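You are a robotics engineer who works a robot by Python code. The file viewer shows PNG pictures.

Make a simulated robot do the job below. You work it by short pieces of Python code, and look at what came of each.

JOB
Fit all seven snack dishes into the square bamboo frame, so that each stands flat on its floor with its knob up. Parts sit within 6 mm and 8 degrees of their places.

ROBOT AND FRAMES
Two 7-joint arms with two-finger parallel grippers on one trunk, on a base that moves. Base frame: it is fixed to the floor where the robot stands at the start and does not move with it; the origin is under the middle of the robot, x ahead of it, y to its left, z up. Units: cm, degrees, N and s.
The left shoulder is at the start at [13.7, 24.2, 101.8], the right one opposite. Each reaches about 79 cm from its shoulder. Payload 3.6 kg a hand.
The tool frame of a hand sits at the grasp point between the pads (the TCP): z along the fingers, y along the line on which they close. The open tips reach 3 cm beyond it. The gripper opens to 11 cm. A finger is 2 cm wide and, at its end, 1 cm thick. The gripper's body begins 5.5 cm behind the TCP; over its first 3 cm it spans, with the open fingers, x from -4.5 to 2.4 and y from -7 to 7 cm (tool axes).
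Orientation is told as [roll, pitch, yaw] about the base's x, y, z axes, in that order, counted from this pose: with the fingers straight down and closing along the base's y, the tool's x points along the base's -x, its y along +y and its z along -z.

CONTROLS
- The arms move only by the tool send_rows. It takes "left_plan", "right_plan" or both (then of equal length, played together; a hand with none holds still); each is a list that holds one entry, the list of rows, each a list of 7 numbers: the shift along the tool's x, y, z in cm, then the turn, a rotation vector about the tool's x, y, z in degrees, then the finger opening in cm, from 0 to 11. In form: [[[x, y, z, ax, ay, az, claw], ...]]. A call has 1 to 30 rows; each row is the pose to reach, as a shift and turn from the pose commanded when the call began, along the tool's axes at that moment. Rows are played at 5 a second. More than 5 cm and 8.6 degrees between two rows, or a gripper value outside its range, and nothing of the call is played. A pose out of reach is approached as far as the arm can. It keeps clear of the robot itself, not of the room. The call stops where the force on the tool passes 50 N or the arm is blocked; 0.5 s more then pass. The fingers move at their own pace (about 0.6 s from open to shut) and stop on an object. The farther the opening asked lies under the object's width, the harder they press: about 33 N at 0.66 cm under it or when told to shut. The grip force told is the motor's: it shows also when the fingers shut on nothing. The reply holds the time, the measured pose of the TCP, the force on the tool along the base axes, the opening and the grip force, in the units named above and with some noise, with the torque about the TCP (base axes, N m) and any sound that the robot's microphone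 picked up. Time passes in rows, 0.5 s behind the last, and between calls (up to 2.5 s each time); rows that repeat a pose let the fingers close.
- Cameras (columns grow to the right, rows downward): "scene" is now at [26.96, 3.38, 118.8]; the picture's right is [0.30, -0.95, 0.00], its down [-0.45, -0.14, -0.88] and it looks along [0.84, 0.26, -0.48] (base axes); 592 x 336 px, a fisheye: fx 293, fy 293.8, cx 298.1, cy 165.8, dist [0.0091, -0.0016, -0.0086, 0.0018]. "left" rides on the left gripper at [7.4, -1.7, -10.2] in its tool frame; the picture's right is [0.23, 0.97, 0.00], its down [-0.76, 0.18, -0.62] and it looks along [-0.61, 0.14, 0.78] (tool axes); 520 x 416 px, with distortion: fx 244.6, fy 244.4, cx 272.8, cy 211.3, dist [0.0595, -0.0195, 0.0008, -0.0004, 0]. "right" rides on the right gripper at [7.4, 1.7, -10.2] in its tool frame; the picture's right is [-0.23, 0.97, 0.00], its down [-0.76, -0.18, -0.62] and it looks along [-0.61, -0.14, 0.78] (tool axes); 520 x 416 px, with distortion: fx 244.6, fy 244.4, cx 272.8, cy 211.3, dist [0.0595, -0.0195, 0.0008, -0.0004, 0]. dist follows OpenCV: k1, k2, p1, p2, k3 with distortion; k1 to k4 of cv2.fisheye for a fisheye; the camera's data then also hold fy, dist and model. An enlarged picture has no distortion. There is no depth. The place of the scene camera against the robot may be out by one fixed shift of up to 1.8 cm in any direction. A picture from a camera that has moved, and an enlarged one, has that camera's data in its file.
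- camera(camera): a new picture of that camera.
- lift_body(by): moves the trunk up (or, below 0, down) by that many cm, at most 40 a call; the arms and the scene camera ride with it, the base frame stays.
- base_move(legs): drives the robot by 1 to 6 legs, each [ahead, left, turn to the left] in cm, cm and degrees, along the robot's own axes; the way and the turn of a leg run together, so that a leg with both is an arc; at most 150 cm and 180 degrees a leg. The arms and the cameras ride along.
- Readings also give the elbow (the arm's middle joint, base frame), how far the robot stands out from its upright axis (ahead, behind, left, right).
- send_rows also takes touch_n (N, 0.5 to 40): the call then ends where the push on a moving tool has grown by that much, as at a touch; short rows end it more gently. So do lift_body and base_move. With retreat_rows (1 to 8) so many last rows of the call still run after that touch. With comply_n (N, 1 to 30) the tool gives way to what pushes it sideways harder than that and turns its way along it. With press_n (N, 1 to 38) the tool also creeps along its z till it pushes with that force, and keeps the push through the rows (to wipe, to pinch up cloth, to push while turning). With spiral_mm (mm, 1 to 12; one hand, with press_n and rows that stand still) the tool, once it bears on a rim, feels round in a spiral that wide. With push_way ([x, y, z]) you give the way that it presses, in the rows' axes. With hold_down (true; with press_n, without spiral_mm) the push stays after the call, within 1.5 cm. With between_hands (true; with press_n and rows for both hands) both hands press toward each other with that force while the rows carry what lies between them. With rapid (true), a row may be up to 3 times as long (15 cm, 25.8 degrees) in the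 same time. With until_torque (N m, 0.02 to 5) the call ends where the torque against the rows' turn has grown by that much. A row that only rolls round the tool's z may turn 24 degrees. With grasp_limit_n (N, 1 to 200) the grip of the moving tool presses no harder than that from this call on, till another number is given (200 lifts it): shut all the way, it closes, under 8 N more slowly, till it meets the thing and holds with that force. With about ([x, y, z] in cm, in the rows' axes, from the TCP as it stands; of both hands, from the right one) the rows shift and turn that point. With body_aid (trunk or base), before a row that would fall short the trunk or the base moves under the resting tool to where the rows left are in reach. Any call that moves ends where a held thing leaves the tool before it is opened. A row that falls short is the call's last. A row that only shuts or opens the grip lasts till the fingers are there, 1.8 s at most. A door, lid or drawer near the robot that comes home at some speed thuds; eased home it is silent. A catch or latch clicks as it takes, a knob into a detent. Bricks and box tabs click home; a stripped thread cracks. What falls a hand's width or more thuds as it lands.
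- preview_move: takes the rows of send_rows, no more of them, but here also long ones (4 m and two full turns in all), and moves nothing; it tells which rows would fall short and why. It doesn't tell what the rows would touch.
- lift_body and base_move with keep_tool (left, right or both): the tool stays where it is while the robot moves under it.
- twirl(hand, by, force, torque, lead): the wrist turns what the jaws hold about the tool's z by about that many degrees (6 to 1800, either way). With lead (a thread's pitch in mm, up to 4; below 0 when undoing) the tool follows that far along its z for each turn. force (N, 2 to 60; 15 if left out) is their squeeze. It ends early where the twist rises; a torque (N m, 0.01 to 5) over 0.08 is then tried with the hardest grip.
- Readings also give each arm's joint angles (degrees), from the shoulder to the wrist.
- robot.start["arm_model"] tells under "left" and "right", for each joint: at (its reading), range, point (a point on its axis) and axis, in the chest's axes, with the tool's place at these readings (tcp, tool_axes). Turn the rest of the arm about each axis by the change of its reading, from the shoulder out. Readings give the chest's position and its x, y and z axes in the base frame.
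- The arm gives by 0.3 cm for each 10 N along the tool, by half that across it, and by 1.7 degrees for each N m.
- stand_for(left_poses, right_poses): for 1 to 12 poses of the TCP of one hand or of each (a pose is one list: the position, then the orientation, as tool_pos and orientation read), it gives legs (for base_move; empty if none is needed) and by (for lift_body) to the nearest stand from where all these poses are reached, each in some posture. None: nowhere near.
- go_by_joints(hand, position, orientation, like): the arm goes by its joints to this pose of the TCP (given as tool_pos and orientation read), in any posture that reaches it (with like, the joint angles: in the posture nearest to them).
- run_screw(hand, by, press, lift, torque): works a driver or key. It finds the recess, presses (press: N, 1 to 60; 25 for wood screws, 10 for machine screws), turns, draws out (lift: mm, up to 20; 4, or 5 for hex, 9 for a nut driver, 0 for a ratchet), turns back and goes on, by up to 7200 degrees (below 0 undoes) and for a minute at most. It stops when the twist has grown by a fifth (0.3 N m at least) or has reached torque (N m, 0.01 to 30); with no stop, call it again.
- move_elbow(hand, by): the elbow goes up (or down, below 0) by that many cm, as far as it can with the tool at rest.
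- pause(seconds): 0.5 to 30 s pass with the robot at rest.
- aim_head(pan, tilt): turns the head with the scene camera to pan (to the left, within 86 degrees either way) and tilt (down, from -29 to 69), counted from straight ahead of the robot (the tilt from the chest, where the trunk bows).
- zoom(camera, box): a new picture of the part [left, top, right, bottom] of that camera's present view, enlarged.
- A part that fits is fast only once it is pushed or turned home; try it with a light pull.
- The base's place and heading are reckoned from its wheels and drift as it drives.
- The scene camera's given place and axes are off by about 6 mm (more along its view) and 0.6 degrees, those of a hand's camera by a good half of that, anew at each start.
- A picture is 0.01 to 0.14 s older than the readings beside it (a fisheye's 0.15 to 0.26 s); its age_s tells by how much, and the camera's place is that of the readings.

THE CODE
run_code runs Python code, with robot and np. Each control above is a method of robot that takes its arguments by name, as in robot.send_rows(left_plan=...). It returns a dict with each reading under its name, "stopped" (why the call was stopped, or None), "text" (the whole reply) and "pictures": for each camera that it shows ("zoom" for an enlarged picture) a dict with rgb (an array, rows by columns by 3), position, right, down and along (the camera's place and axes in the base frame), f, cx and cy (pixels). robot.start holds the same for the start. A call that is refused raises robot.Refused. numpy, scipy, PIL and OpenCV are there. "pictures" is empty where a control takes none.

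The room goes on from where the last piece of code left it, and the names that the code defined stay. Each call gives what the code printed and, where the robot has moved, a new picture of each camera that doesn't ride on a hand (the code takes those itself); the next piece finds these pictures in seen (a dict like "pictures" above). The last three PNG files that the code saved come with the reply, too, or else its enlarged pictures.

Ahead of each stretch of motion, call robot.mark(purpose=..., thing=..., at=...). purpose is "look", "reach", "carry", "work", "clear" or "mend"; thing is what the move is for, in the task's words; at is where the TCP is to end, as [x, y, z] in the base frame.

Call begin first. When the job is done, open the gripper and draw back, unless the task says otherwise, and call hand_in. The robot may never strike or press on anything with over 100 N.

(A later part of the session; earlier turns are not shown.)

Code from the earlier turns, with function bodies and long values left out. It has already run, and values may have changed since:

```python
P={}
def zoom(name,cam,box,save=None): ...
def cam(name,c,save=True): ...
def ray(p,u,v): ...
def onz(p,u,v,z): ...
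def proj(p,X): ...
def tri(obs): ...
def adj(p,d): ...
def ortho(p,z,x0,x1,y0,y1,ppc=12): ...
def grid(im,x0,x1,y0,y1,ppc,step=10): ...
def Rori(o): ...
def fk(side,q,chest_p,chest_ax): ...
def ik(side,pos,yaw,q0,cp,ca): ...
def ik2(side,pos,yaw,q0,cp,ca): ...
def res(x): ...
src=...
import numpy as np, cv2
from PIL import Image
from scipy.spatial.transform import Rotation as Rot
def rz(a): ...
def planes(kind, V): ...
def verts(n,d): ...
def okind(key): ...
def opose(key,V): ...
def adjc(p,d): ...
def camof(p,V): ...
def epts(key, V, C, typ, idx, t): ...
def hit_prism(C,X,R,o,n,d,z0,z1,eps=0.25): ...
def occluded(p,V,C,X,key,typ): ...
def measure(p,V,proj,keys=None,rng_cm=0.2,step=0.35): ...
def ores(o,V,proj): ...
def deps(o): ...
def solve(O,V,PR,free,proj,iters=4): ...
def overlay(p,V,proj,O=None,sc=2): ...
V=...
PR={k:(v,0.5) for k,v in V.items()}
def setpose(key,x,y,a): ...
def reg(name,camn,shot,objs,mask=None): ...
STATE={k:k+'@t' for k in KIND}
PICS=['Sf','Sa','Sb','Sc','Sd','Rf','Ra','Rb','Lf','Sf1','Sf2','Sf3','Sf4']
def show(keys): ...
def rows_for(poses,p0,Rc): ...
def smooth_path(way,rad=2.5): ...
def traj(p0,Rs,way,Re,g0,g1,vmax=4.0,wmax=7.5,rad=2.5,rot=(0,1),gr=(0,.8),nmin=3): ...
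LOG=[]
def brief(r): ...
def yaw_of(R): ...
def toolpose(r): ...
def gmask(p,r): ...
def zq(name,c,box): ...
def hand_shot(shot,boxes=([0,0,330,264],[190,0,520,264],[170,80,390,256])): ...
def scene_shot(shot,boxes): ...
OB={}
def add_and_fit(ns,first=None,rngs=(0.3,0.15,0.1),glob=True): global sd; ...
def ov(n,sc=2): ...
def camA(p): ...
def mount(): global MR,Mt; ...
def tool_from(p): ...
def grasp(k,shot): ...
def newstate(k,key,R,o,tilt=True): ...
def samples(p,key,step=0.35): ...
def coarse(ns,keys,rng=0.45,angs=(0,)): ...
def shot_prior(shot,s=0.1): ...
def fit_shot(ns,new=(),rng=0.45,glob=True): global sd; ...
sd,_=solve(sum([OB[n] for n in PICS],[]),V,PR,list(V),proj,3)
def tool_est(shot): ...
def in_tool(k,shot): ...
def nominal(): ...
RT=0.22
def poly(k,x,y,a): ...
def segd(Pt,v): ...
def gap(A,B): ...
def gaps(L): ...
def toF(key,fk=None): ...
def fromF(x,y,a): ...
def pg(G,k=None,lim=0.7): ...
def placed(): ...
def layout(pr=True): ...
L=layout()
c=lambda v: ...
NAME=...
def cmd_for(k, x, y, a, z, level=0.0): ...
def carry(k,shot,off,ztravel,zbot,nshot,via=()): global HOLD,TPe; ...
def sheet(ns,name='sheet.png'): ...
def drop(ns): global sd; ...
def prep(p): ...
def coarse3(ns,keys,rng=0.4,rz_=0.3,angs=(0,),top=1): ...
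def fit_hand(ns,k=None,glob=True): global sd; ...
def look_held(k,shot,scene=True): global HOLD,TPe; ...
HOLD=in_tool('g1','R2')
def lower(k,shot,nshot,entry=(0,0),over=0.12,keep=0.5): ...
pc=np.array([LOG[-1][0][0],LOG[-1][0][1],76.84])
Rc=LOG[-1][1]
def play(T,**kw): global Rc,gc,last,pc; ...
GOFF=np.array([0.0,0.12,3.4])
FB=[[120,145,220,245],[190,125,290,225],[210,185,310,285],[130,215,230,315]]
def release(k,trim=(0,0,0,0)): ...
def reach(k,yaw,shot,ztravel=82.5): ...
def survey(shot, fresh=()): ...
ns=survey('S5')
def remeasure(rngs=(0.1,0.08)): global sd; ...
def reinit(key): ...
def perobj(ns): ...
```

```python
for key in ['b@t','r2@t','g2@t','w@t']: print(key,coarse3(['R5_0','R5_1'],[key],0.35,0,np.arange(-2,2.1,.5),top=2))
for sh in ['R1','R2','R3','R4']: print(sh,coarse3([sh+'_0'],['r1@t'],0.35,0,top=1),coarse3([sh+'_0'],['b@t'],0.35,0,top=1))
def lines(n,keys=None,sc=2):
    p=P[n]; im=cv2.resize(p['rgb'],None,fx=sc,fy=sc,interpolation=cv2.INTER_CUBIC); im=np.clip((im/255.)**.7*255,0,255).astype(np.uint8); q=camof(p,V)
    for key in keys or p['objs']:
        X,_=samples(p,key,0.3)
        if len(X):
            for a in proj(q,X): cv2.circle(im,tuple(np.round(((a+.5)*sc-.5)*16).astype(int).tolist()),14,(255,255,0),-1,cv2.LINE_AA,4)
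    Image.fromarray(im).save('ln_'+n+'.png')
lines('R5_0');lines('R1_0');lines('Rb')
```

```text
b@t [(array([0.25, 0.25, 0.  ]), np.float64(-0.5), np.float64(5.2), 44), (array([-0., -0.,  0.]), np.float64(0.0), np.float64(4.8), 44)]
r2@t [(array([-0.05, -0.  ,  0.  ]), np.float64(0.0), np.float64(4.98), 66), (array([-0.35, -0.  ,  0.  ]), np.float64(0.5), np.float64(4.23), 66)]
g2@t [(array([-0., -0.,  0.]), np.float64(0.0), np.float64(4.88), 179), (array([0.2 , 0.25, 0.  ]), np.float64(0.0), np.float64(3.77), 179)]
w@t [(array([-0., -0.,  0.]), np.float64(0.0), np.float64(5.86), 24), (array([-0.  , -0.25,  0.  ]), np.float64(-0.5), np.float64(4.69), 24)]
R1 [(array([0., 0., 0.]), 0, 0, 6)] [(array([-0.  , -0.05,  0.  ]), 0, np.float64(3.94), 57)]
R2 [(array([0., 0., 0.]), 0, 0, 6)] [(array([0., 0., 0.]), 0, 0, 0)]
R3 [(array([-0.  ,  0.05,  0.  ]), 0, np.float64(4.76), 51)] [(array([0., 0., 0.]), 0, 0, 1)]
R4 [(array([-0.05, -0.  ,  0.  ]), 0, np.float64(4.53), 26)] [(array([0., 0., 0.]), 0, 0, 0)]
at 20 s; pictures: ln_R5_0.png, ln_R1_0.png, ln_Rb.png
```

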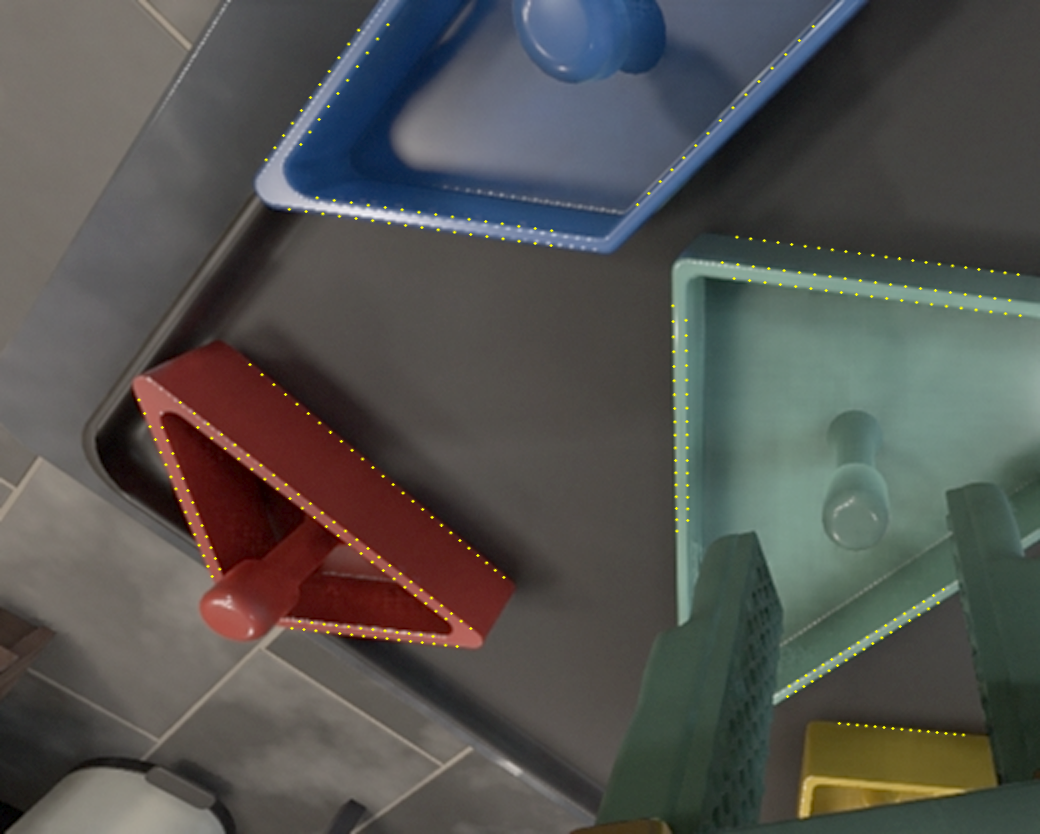

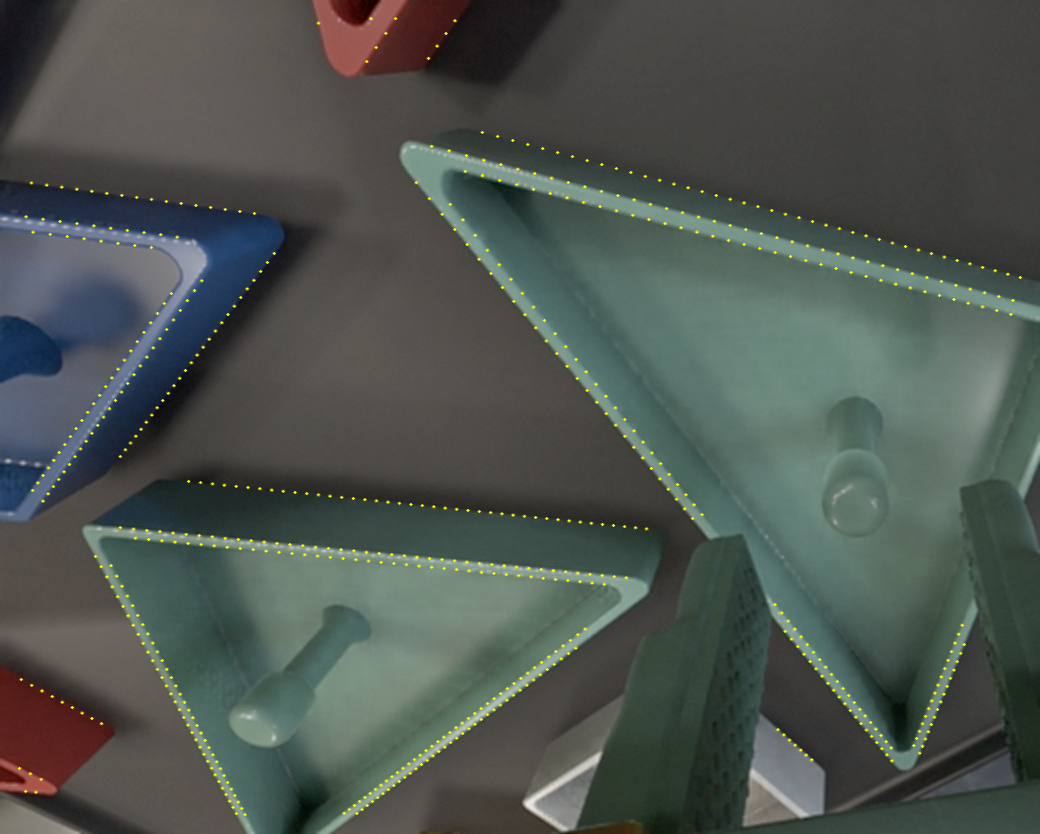

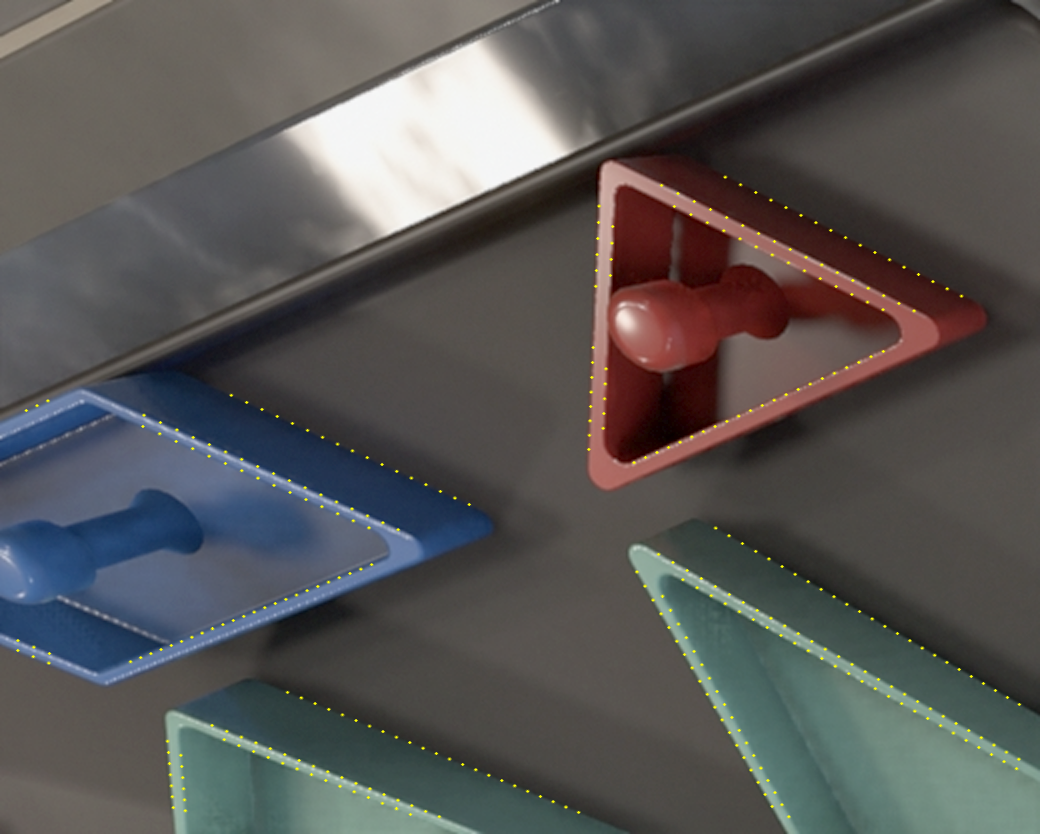

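```python
def grasp(k,shot,nshot):
    global HOLD
    tp,R=tool_est(shot); Ro,kn=opose(STATE[k],V)
    tg=kn-Rc@GOFF-0.3*(tp-pc)-[0,0,0.04]; print('shift',(tg-pc).round(2))
    T=traj(pc,Rc,[tg],Rc,gc,2.6,vmax=1.6,gr=(0,1))
    T+=[(T[-1][0],T[-1][1],2.3),(T[-1][0],T[-1][1],0.0)]
    r=play(T); HOLD=(Rc.T@Ro,Rc.T@(kn-pc))
    look_held(k,nshot,scene=False)
    return r['stopped'] is None and 1.1<r['right_grip_width']<1.5
ok=grasp('g2','R5','R6')
L=layout()
if ok:
    carry('g2','R6',(-0.3,0.2),83.8,V['zP']+0.7,'R7')
    sheet(['R7_0','R7_1']); sheet(['SR7_0','SR7_1'],'sheet2.png')
```

```text
shift [ 0.01  0.01 -3.34]
cmd [67.29 17.39 75.97] [  0.   0. -20.]
t 21.6 stopped: None pos [67.33, 17.4, 76.05] ori [-0.1, -0.2, -20.0] F [-0.3, -0.3, -0.1] M [0.02, -0.02, -0.01] grip 1.29 33.1 q [123.8, 69.9, -120.3, 114.0, -117.6, 86.5, -141.6] chest [29.94, 53.12, 102.48]
   >> right_mean force: [-0.02, -0.2, -0.11]
   >> right joints allow a turn about the tool's z of: [320.0, -30.0]
coarse cam [0.   0.05 0.  ] n=153; g2@hR6 [-0. -0. -0.] 0.0 n=235
fit med 0.24 {'R6_0': 0.56, 'R6_1': 0.21, 'R6_2': 0.11}
tool est - cmd [0.01 0.03 0.09] [ 0.12 -0.21  0.14]
in tool [-0.01  0.13  3.41] slip [-0.02 -0.    0.06] [0.06 0.16 0.07] tool est [67.29 17.42 76.06]
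g2@hR6.z=72.649(0.137)  g2@hR6.rx=0.035(0.307)  g2@hR6.ry=-0.071(0.353)  zF=72.701(0.136)  zP=73.580(0.142)  zT=72.636(0.135)  W=20.152(0.042)
{'g1': [0.09, -0.09, -0.07], 'g2': [0.06, -0.15, 0.0], 'r2': [0.14, -0.14, 0.0], 'r1': [0.15, 0.06, 0.0], 'w': [0.12, -0.02, 0.0], 'b': [0.07, -0.04, 0.0], 'y': [0.03, -0.03, 0.0]}
gaps mm: g1-far 5.1, g1-near 6.8, g1-right 0.7, g2-far 1.0, g2-right 4.4, g2-g1 1.0, r2-g1 1.0, r2-g2 3.5, r1-far 4.4, r1-left 1.0, r1-g2 2.6, w-left 3.0, w-g1 4.9, w-g2 2.2, w-r2 2.4, w-r1 2.5, b-near 2.3, b-right 5.7, b-g1 2.2, b-r2 2.3, b-w 6.6, y-near 1.9, y-left 1.9, y-w 2.2, y-b 2.1
22 every row is in reach
cmd [68.93 58.27 80.12] [  0.    0.  -20.5]
t 26.7 stopped: None pos [69.07, 58.29, 80.17] ori [-0.1, 0.0, -20.3] F [0.3, 0.1, -1.4] M [-0.01, 0.01, 0.0] grip 1.29 33.0 q [117.2, 2.5, -104.3, 87.9, -108.3, 91.4, -103.0] chest [29.93, 53.19, 102.52]
   >> right joints allow a turn about the tool's z of: [300.0, -70.0]
coarse cam [0.   0.05 0.05] n=197; g2@hR7 [-0. -0. -0.] 0.0 n=245
fit med 0.24 {'R7_0': 0.24, 'R7_1': 0.2, 'R7_2': 0.29}
tool est - cmd [0.03 0.03 0.09] [-0.04  0.08  0.  ]
fit med 0.24 {'SR7_0': 0.24, 'SR7_1': 0.34}
in tool [0.   0.16 3.41] slip [ 0.01  0.02 -0.  ] [ 0.1   0.05 -0.03] tool est [68.96 58.29 80.21]
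g2@hR7.z=76.798(0.124)  g2@hR7.rx=-0.088(0.169)  g2@hR7.ry=0.351(0.163)  zF=72.730(0.124)  zP=73.503(0.123)  zT=72.647(0.124)  W=20.131(0.037)
in frame [5.65, 0.06, -0.08] target [5.92, -0.15, 0.0]
gaps mm: g2-far 3.5, g2-left 5.3, g2-right 6.5, g2-g1 0.2
at 27 s; pictures: scene, sheet.png, sheet2.png
```

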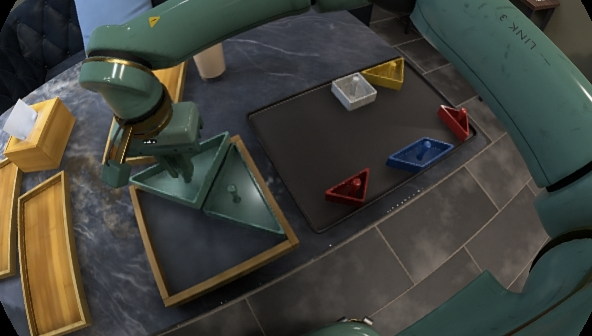

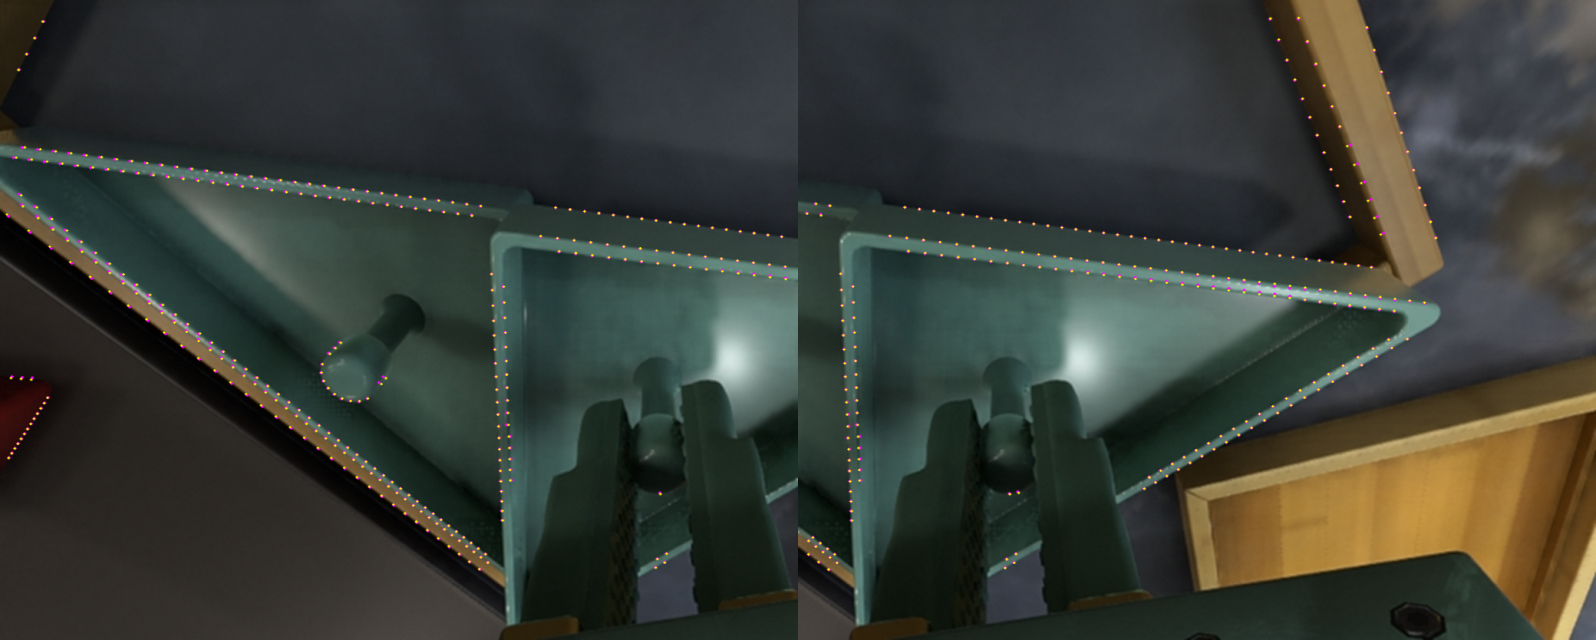

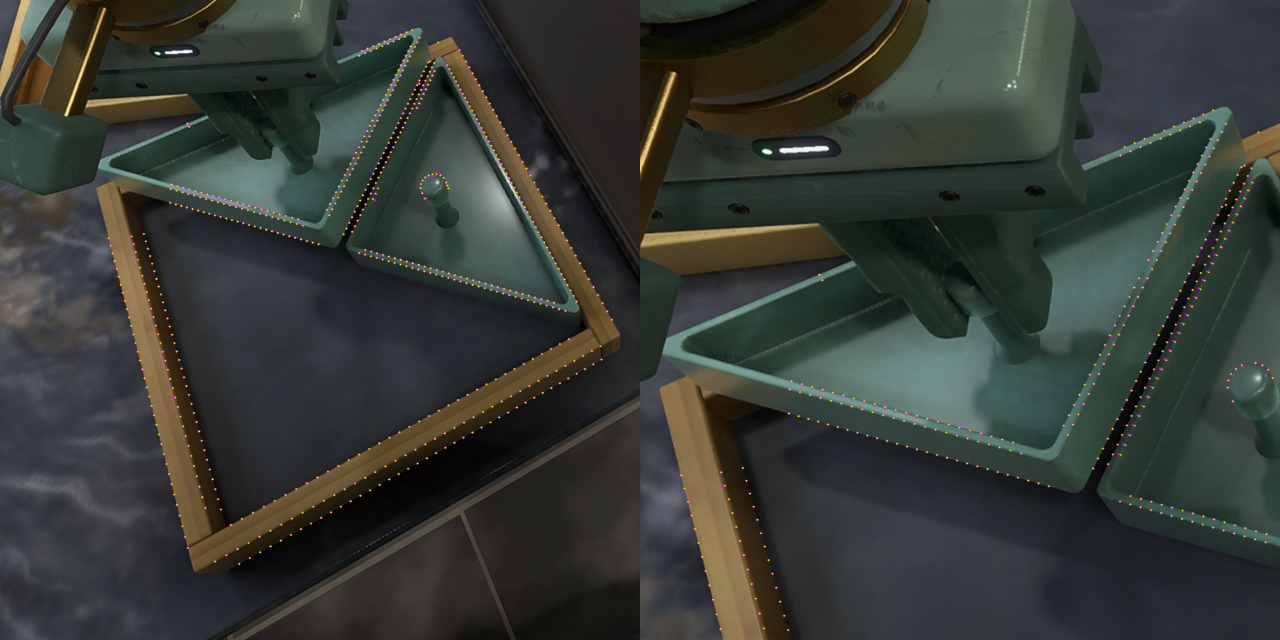

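```python
def best_entry(k,cap=0.28):
    t=L[k]; pl=placed(); best=(-9,None,None)
    for a in np.arange(-.5,.51,.025):
        for b in np.arange(-.5,.51,.025):
            A=poly(k,t[0]+a,t[1]+b,t[2]); g=V['W']/2-RT-abs(A[0]).max()
            for k2,v in pl.items():
                if g>best[0]: g=min(g,gap(A,poly(k2,*v)))
            s=min(g,cap)-0.1*np.hypot(a,b)
            if s>best[0]: best=(s,(round(a,3),round(b,3)),g)
    print('entry',best[1],'min gap mm %.1f'%(10*best[2])); return best[1]
remeasure((0.1,0.08))
for sh in ['S5','R7','SR7']:
    perobj([n for n in PICS if P[n]['shot']==sh]); show(['s%s.%d'%(sh,i) for i in range(6)])
show(['zF','zP','zT','W','dL','dS','h','kh','w']); print(toF('g1@p'),toF(STATE['g2']))
L=layout(); e=best_entry('g2')
lines('SR7_1'); lines('S5_1'); lines('R7_0')
```

```text
med 0.24326088110945138
{'g1@p': (0.29, 353), 'F': (0.21, 482), 'g2@t': (0.3, 216), 'y@t': (0.37, 74), 'r1@t': (0.47, 111), 'r2@t': (0.56, 127), 'w@t': (0.32, 160), 'b@t': (0.24, 197)}
sS5.0=-0.010(0.026)  sS5.1=-0.010(0.027)  sS5.2=0.002(0.022)  sS5.3=-0.028(0.036)  sS5.4=0.008(0.034)  sS5.5=0.020(0.032)
{'g1@p': (0.24, 216), 'g2@hR7': (0.25, 419), 'r1@t': (0.21, 16), 'F': (0.26, 82)}
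sR7.0=0.070(0.050)  sR7.1=-0.066(0.043)  sR7.2=0.074(0.038)  sR7.3=0.055(0.087)  sR7.4=-0.012(0.086)  sR7.5=-0.074(0.070)
{'g1@p': (0.47, 285), 'g2@hR7': (0.32, 389), 'F': (0.09, 297)}
sSR7.0=0.001(0.031)  sSR7.1=0.015(0.031)  sSR7.2=-0.019(0.026)  sSR7.3=0.005(0.041)  sSR7.4=0.008(0.041)  sSR7.5=0.009(0.040)
zF=72.729(0.124)  zP=73.503(0.123)  zT=72.648(0.124)  W=20.131(0.037)  dL=4.056(0.007)  dS=1.985(0.006)  h=2.527(0.013)  kh=2.434(0.039)  w=0.265(0.007)
(np.float64(0.14520984951664495), np.float64(-5.934214257706702), np.float64(-90.06440111961868)) (np.float64(5.645713817930744), np.float64(0.06160086145935885), np.float64(-0.0781139640070112))
{'g1': [0.15, -0.08, -0.06], 'g2': [0.05, -0.09, 0.0], 'r2': [0.15, -0.17, 0.0], 'r1': [0.15, 0.05, 0.0], 'w': [0.1, -0.01, 0.0], 'b': [0.09, -0.05, 0.0], 'y': [0.04, -0.04, 0.0]}
gaps mm: g1-far 4.4, g1-right 0.7, g2-far 1.0, g2-left 6.7, g2-right 5.0, g2-g1 1.0, r2-g1 1.0, r2-g2 3.3, r1-far 4.4, r1-left 1.0, r1-g2 2.1, w-left 2.8, w-g1 4.9, w-g2 2.0, w-r2 2.4, w-r1 2.5, b-near 2.4, b-right 5.5, b-g1 2.3, b-r2 2.4, b-w 6.5, y-near 1.9, y-left 1.9, y-w 1.9, y-b 2.3
entry (np.float64(-0.175), np.float64(0.4)) min gap mm 2.6
at 27 s; pictures: ln_SR7_1.png, ln_S5_1.png, ln_R7_0.png
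```

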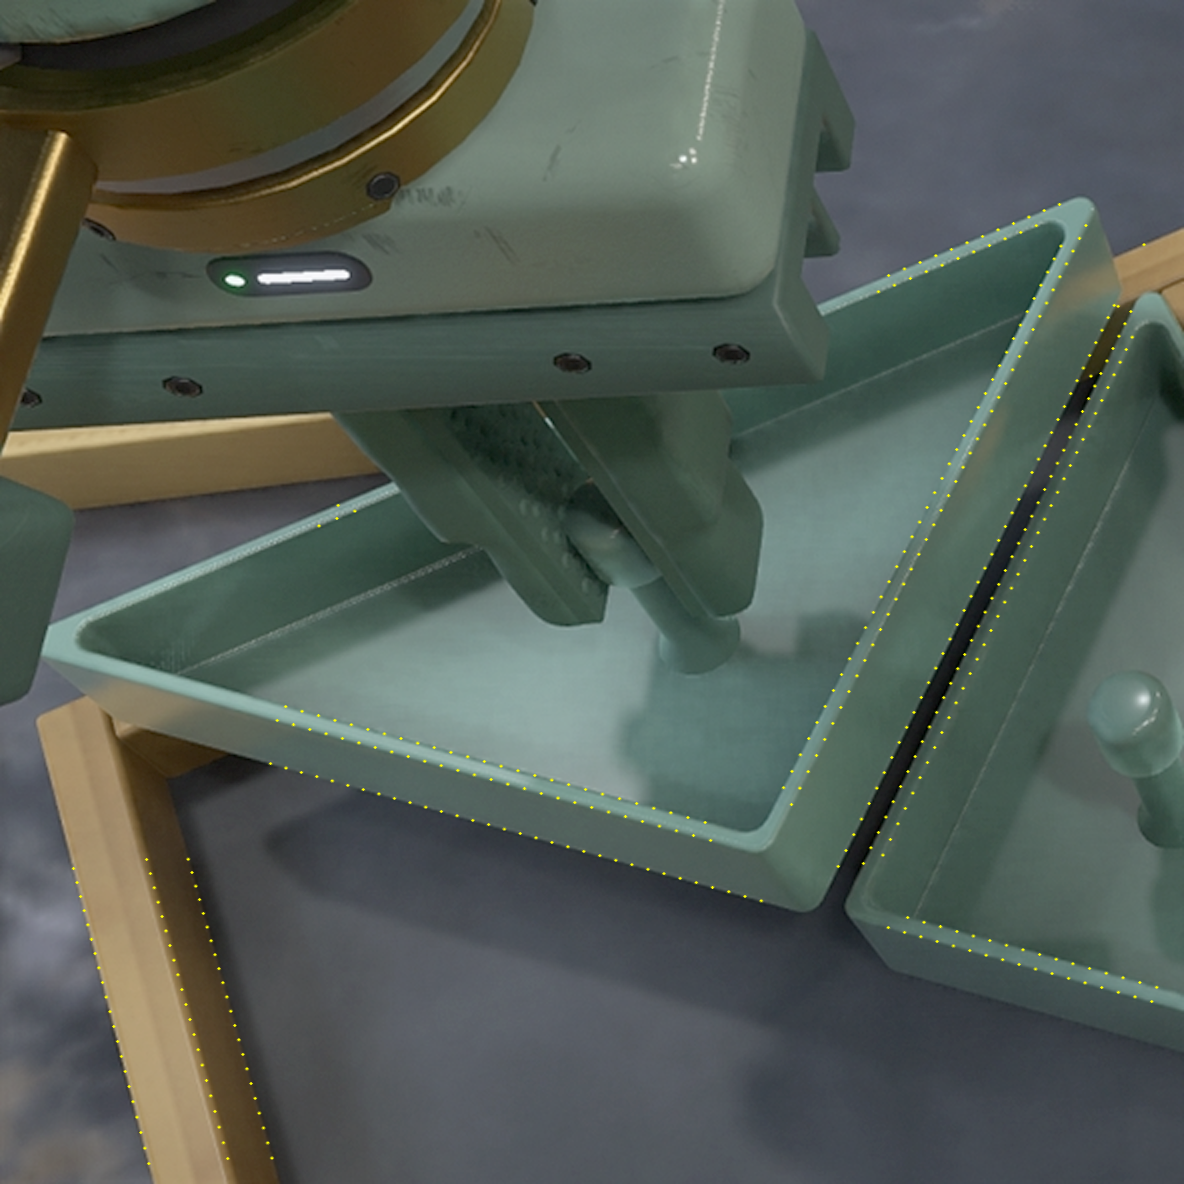

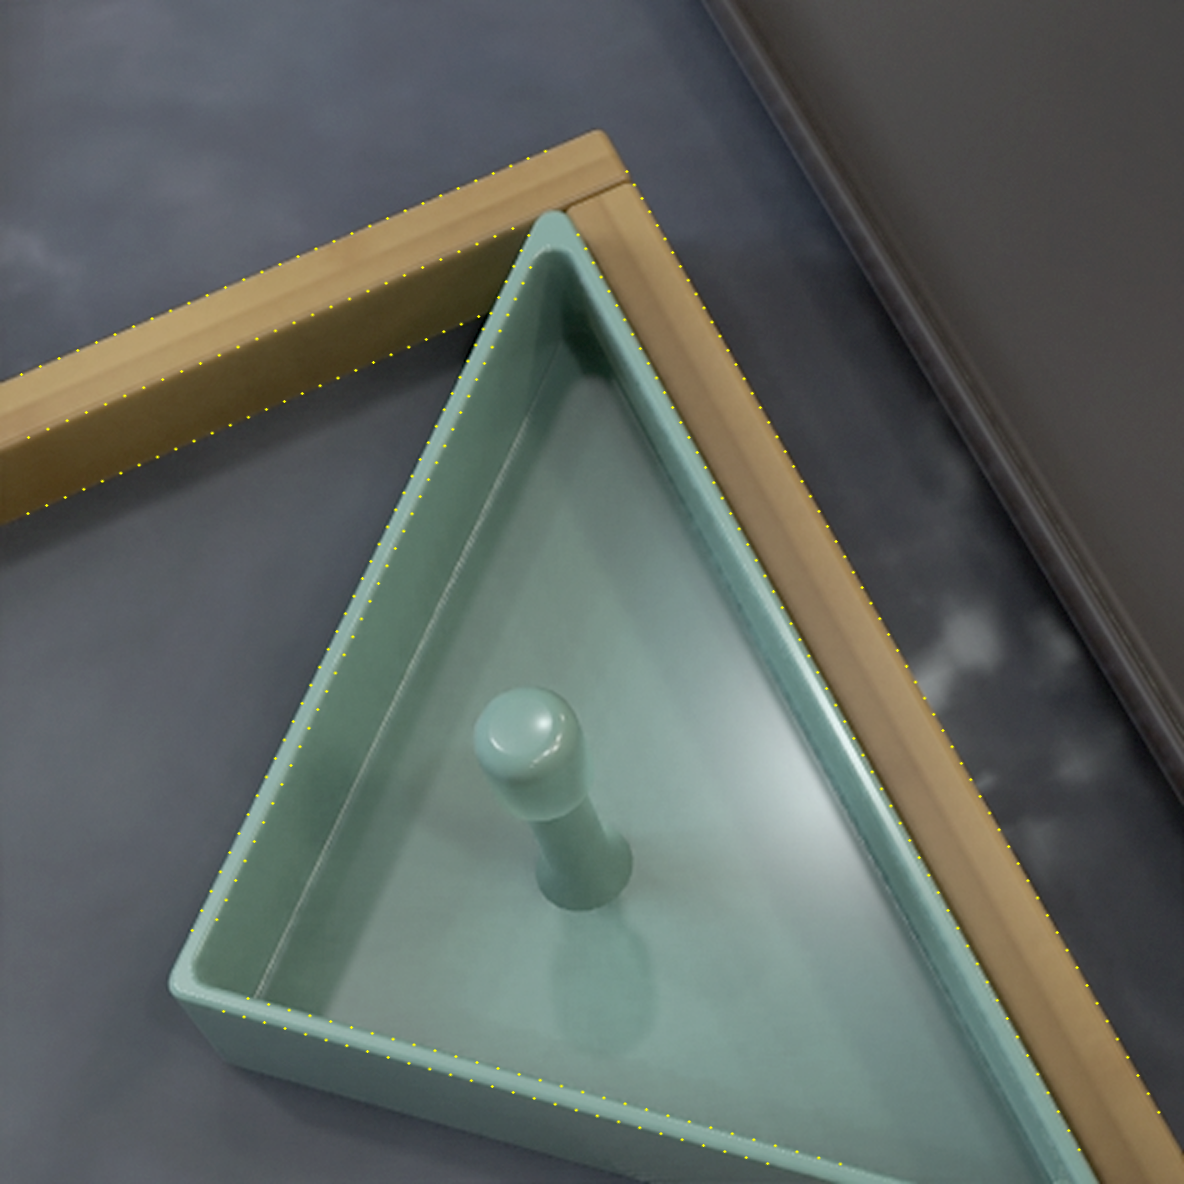

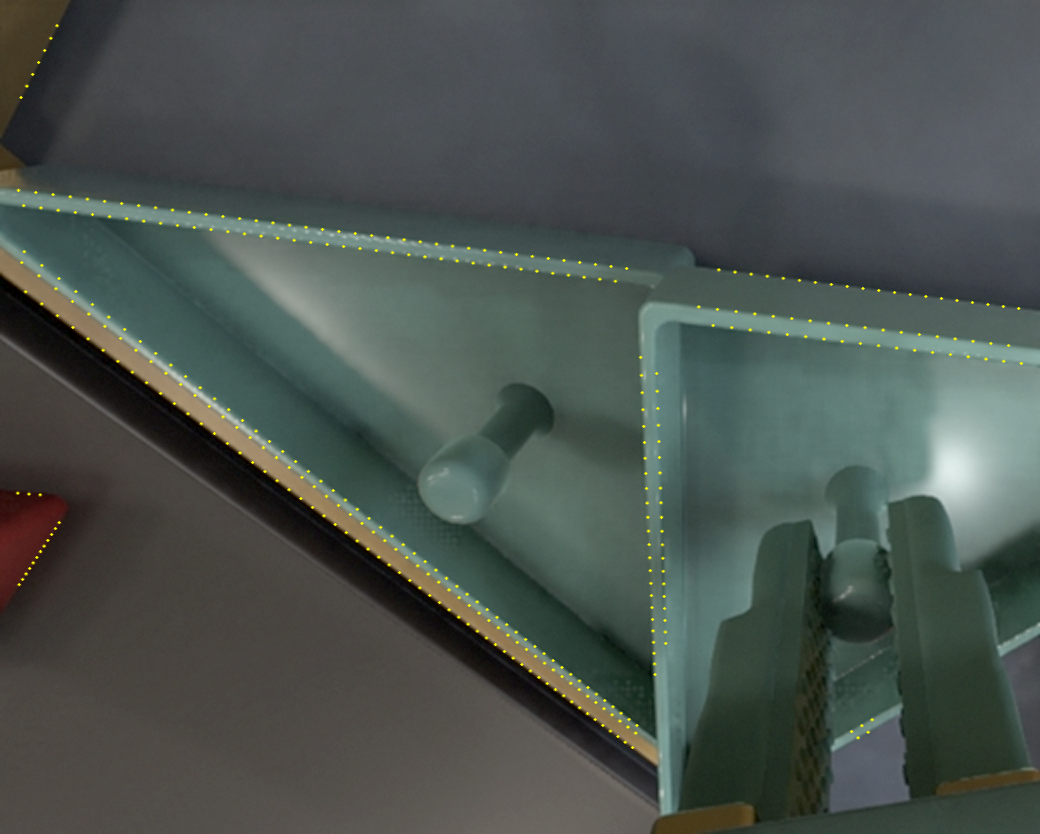

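```python
TPe=tool_est('R7')[0]
lower('g2','R7','R8',entry=(-0.15,0.37),keep=1.0)
sheet(['R8_0','R8_1']); sheet(['SR8_0','SR8_1'],'sheet2.png')
```

```text
cmd [69.21 58.14 76.71] [  0.    0.  -20.4]
t 29.1 stopped: None pos [69.28, 58.07, 77.04] ori [0.0, -0.1, -20.5] F [0.0, -0.3, 1.8] M [0.0, -0.05, -0.06] grip 1.29 32.8 q [113.7, 2.1, -106.4, 86.7, -110.4, 88.3, -101.7] chest [29.89, 53.18, 102.54]
   >> right joints allow a turn about the tool's z of: [300.0, -70.0]
coarse cam [-0.05  0.05  0.05] n=223; g2@hR8 [-0. -0. -0.] 0.0 n=237
fit med 0.24 {'R8_0': 0.2, 'R8_1': 0.18, 'R8_2': 0.27}
tool est - cmd [0.02 0.02 0.2 ] [ 0.07 -0.13 -0.13]
fit med 0.24 {'SR8_0': 0.27, 'SR8_1': 0.3}
in tool [-0.    0.14  3.4 ] slip [-0.   -0.01 -0.  ] [ 0.08 -0.08 -0.01] tool est [69.23 58.16 76.91]
g2@hR8.z=73.502(0.114)  g2@hR8.rx=-0.127(0.177)  g2@hR8.ry=0.086(0.161)  zF=72.724(0.115)  zP=73.492(0.114)  zT=72.647(0.114)  W=20.133(0.035)
in frame [5.92, -0.08, -0.15] target [5.91, -0.09, 0.0]
gaps mm: g2-far 0.7, g2-left 6.9, g2-right 5.0, g2-g1 1.0
at 29 s; pictures: scene, sheet.png, sheet2.png
```

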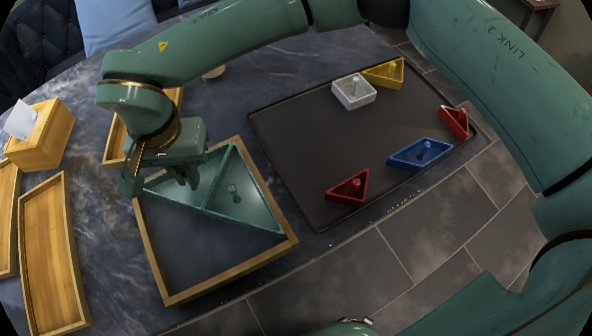

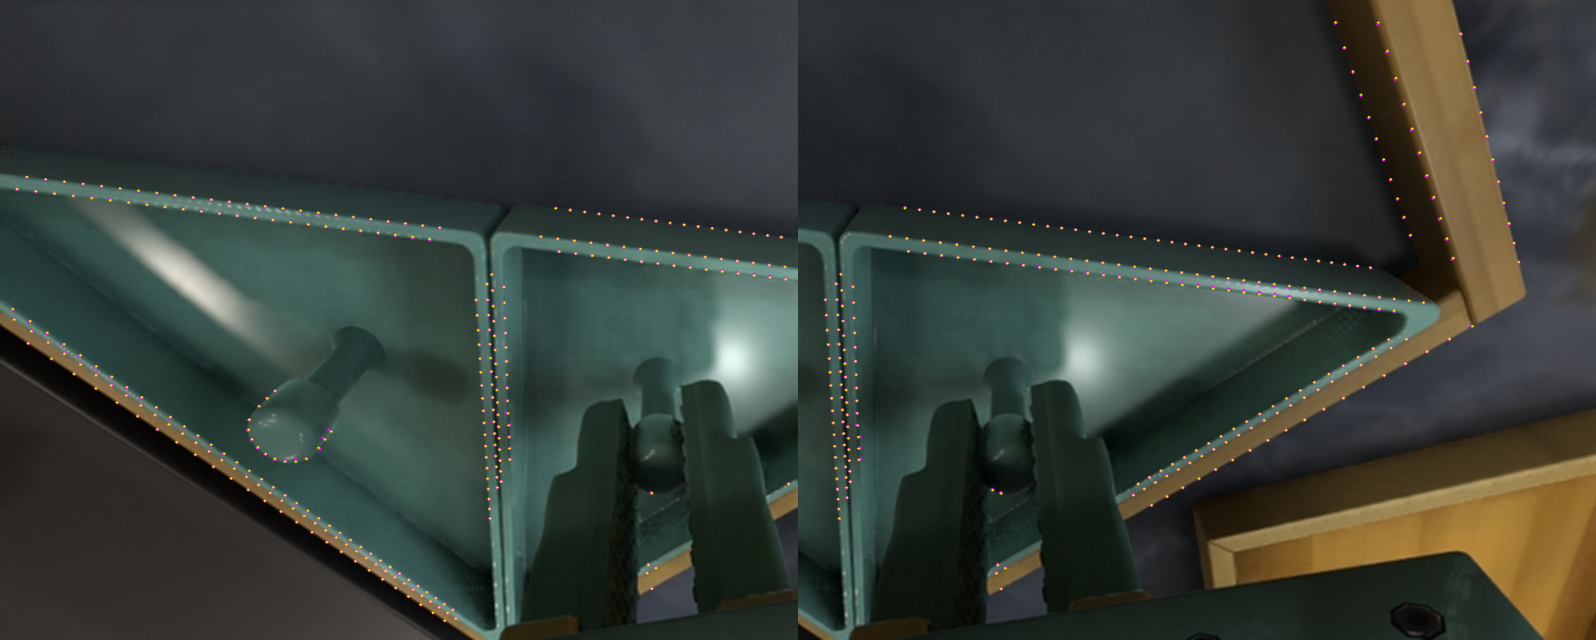

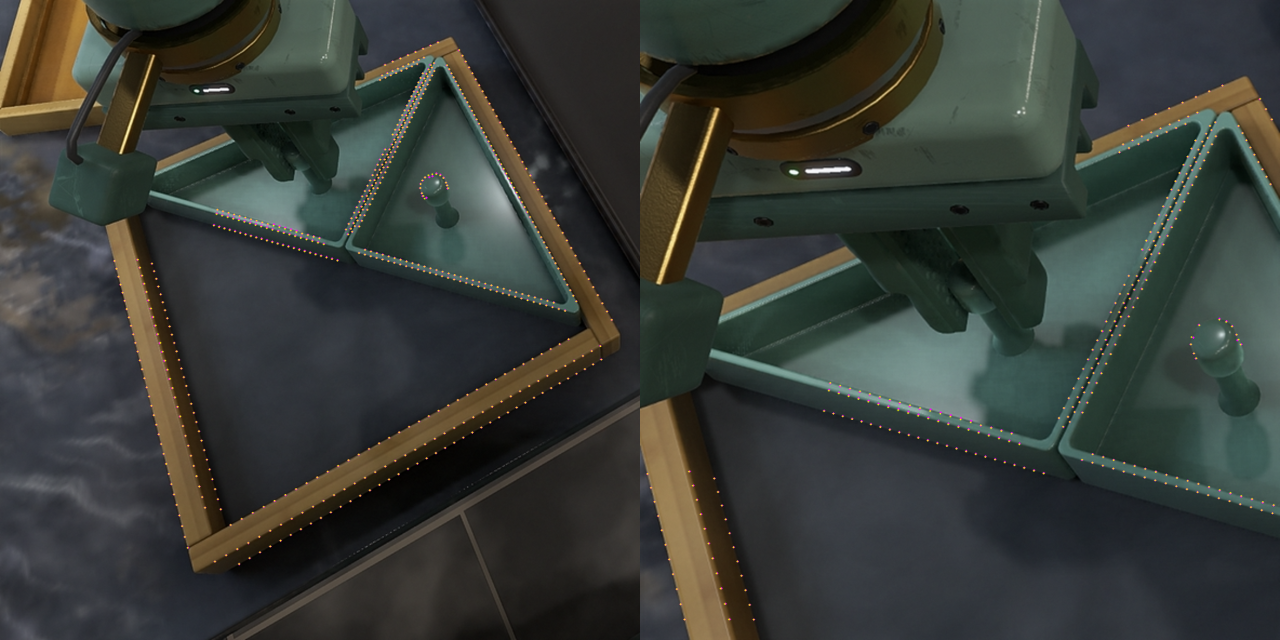

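```python
release('g2')
reach('r1',-78,'R9')
ns=survey('S9'); sheet(ns[0:2]+ns[4:]); sheet(['R9_0','R9_1'],'sheet2.png'); perobj(['R9_0','R9_1','R9_2'])
tp,R=tool_est('R9'); print('knob in tool',(R.T@(opose('r1@t',V)[1]-tp)).round(2)); show(['cR.%d'%i for i in range(6)])
tp,R=tool_est('R8'); print('held knob in tool',(R.T@(opose('g2@hR8',V)[1]-tp)).round(2))
```

```text
cmd [69.21 58.14 76.71] [  0.    0.  -20.4]
t 30.2 stopped: None pos [69.3, 58.07, 77.02] ori [0.0, 0.0, -20.5] F [0.1, 0.2, -0.5] M [-0.01, -0.01, -0.01] grip 3.22 0.0 q [113.7, 2.1, -106.4, 86.6, -110.3, 88.3, -101.8] chest [29.92, 53.19, 102.53]
   >> right_mean force: [0.08, 0.0, -0.56]
   >> right joints allow a turn about the tool's z of: [300.0, -70.0]
13 every row is in reach
cmd [57.32 33.96 79.35] [  0.   0. -78.]
t 33.2 stopped: None pos [57.22, 34.01, 79.4] ori [0.1, 0.1, -78.0] F [0.1, 0.2, -0.5] M [-0.01, 0.01, -0.02] grip 3.51 0.0 q [118.0, 53.1, -108.1, 140.3, -123.5, 94.2, -42.8] chest [29.91, 53.18, 102.53]
   >> right joints allow a turn about the tool's z of: [250.0, -140.0]
coarse cam [ 0.    0.1  -0.05] n=152
fit med 0.25 {'R9_0': 0.4, 'R9_1': 0.39, 'R9_2': 0.3}
tool est - cmd [-0.07  0.04 -0.01] [ 0.23  0.13 -0.04]
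fit med 0.25 {'S9_0': 0.17, 'S9_1': 0.19, 'S9_2': 0.2, 'S9_3': 0.23, 'S9_4': 0.46}
fit med 0.24 {'S9_0': 0.17, 'S9_1': 0.18, 'S9_2': 0.19, 'S9_3': 0.23, 'S9_4': 0.47}
{'g1': [0.15, -0.07, -0.07], 'g2': [0.09, -0.06, -0.14]}
gaps mm: g1-far 4.4, g1-right 0.6, g2-far 0.4, g2-left 6.6, g2-right 5.1, g2-g1 1.3
zP=73.502(0.113)  zF=72.731(0.114)  zT=72.652(0.114)  W=20.126(0.034)  dF=1.779(0.014)  h=2.531(0.012)
{'r1@t': (0.39, 260), 'b@t': (0.13, 41)}
knob in tool [-0.09  0.06  6.68]
cR.0=-0.106(0.075)  cR.1=-0.091(0.094)  cR.2=-0.213(0.103)  cR.3=0.185(0.061)  cR.4=0.024(0.073)  cR.5=-0.052(0.081)
held knob in tool [0.07 0.07 3.41]
at 33 s; pictures: scene, sheet.png, sheet2.png
```

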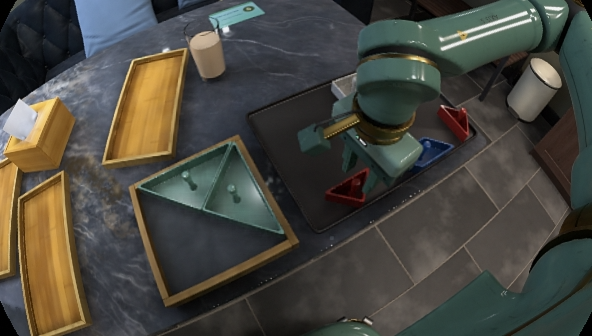

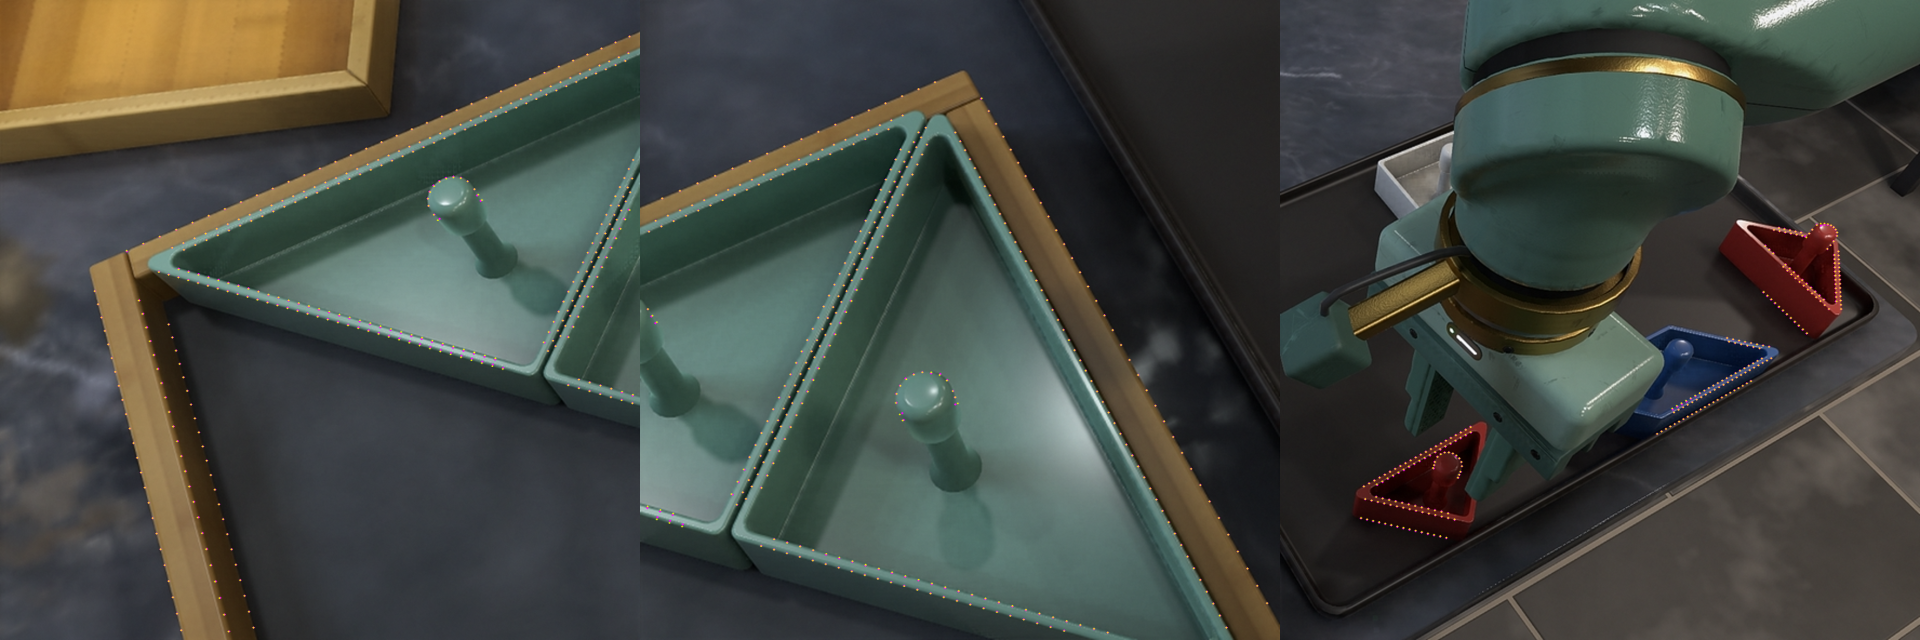

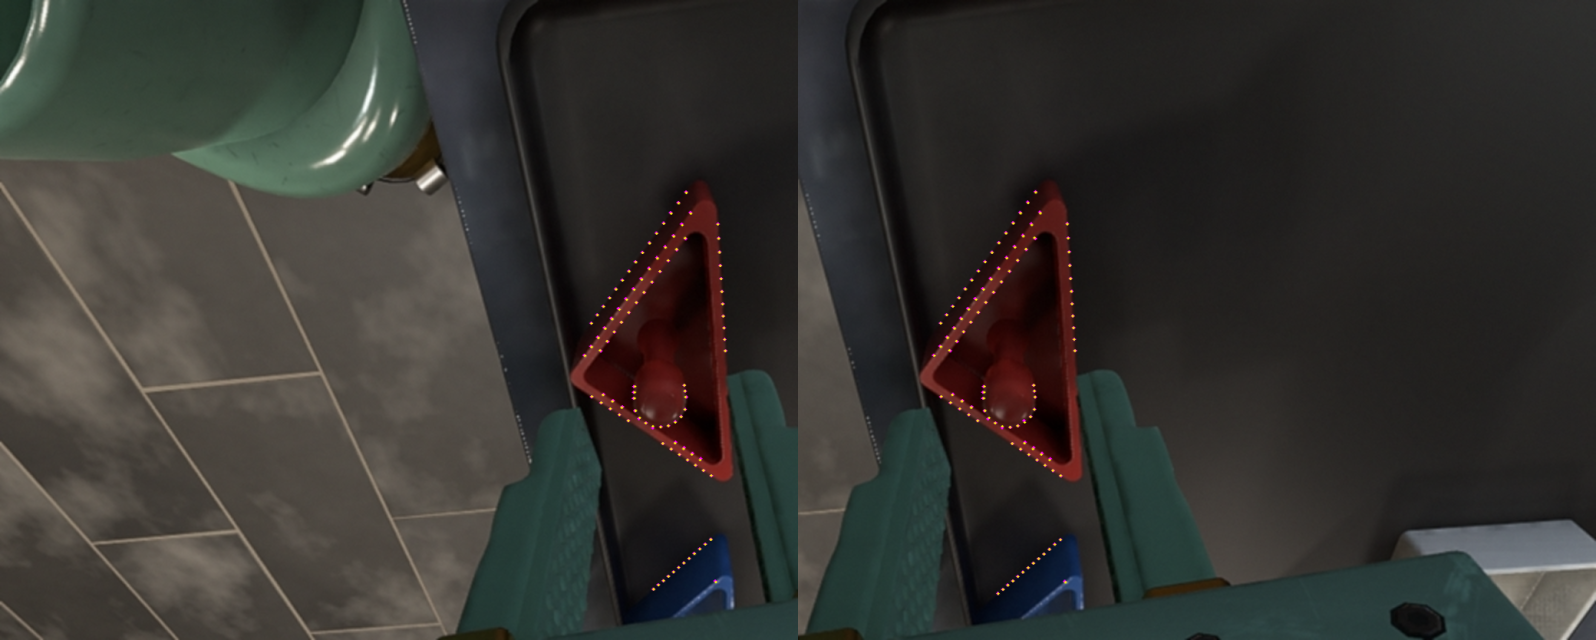

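```python
src=src.replace("w=V['tF'] if F else V['w'];","w=V['tF'] if F else V['w']+V.get('dw'+k,0);").replace("s+=['d'+k,'ko'+k,","s+=['d'+k,'dw'+k,'ko'+k,")
exec(src)
for k in 'SMQP': V['dw'+k]=0.;PR['dw'+k]=(0,.05)
remeasure((0.1,0.08)); show(['w','dwS','dwM','dwQ','dwP','dL','dM','dS','dQ','dP1','dP2','W'])
def upd_goff():
    ys=[]
    for sh,key in (('R8','g2@hR8'),('R7','g2@hR7'),('R3','g1@hR3')):
        tp,R=tool_est(sh); ys.append((R.T@(opose(key,V)[1]-tp))[1])
    GOFF[1]=np.mean(ys); print('GOFF',GOFF.round(2))
upd_goff()
ok=grasp('r1','R9','R10')
L=layout(); e=best_entry('r1')
if ok:
    carry('r1','R10',e,83.8,V['zP']+0.7,'R11')
    sheet(['R11_0','R11_1']); sheet(['SR11_0','SR11_1'],'sheet2.png')
```

```text
med 0.22527649961223806
w=0.258(0.007)  dwS=0.053(0.006)  dwM=0.029(0.011)  dwQ=0.021(0.009)  dwP=-0.031(0.007)  dL=4.054(0.007)  dM=2.851(0.008)  dS=2.000(0.005)  dQ=3.459(0.008)  dP1=2.394(0.008)  dP2=3.432(0.010)  W=20.129(0.034)
GOFF [0.   0.07 3.4 ]
shift [-0.04 -0.03 -3.34]
cmd [57.28 33.93 76.  ] [  0.   0. -78.]
t 34.9 stopped: None pos [57.32, 33.96, 76.06] ori [0.0, 0.0, -78.0] F [0.0, 0.1, 1.1] M [-0.01, 0.06, -0.04] grip 1.28 33.0 q [113.4, 52.2, -110.9, 138.7, -128.7, 91.3, -41.1] chest [29.9, 53.18, 102.53]
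   >> right_mean force: [-0.35, 0.02, 1.93]
   >> right joints allow a turn about the tool's z of: [240.0, -150.0]
coarse cam [-0. -0. -0.] n=0; r1@hR10 [-0. -0. -0.] 0.8 n=84
fit med 0.22 {'R10_0': 0.1, 'R10_1': 0.11, 'R10_2': 0.17}
tool est - cmd [-0.01 -0.02  0.06] [-0.04  0.01 -0.17]
in tool [0.   0.06 3.44] slip [-0.01  0.01  0.08] [-0.06 -0.03 -0.54] tool est [57.27 33.91 76.06]
r1@hR10.z=72.621(0.136)  r1@hR10.rx=-0.021(0.607)  r1@hR10.ry=-0.024(0.548)  zF=72.743(0.108)  zP=73.512(0.107)  zT=72.657(0.108)  W=20.129(0.034)
{'g1': [0.15, -0.12, -0.07], 'g2': [0.14, -0.06, -0.14], 'r2': [0.1, -0.18, 0.0], 'r1': [0.2, 0.1, 0.0], 'w': [0.09, 0.02, 0.0], 'b': [0.01, -0.1, 0.0], 'y': [-0.02, 0.02, 0.0]}
gaps mm: g1-far 4.4, g1-right 0.7, g2-far 0.4, g2-left 6.6, g2-right 5.2, g2-g1 1.3, r2-g1 1.0, r2-g2 3.9, r1-far 3.9, r1-left 1.0, r1-g2 1.9, w-left 2.9, w-g1 4.7, w-g2 1.8, w-r2 2.4, w-r1 2.4, b-near 2.4, b-right 5.5, b-g1 2.4, b-r2 2.3, b-w 6.9, y-near 1.8, y-left 1.8, y-w 1.8, y-b 2.3
entry (np.float64(-0.3), np.float64(-0.175)) min gap mm 2.7
23 every row is in reach
cmd [67.51 65.96 80.12] [ 0.   0.  10.1]
t 39.8 stopped: None pos [67.58, 65.88, 80.22] ori [-0.1, 0.1, 10.2] F [0.4, 0.1, -0.3] M [0.0, 0.01, -0.02] grip 1.28 33.1 q [117.8, -11.9, -105.5, 73.9, -103.4, 90.8, -133.7] chest [29.92, 53.19, 102.52]
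   >> right joints allow a turn about the tool's z of: [330.0, -40.0]
coarse cam [0.05 0.05 0.05] n=327; r1@hR11 [ 0.05 -0.05 -0.  ] 0.0 n=92
fit med 0.22 {'R11_0': 0.2, 'R11_1': 0.23, 'R11_2': 0.29}
tool est - cmd [ 0.06 -0.02  0.09] [0.05 0.23 0.15]
fit med 0.23 {'SR11_0': 0.24, 'SR11_1': 0.41}
in tool [0.02 0.01 3.28] slip [ 0.02 -0.05 -0.16] [0.17 0.15 0.22] tool est [67.56 65.95 80.21]
r1@hR11.z=76.928(0.107)  r1@hR11.rx=-0.127(0.450)  r1@hR11.ry=0.351(0.501)  zF=72.720(0.102)  zP=73.490(0.101)  zT=72.637(0.102)  W=20.129(0.033)
in frame [4.9, 7.75, 90.08] target [5.16, 7.97, 90.0]
gaps mm: r1-far 6.5, r1-left 3.1, r1-g2 2.2
at 40 s; pictures: scene, sheet.png, sheet2.png
```

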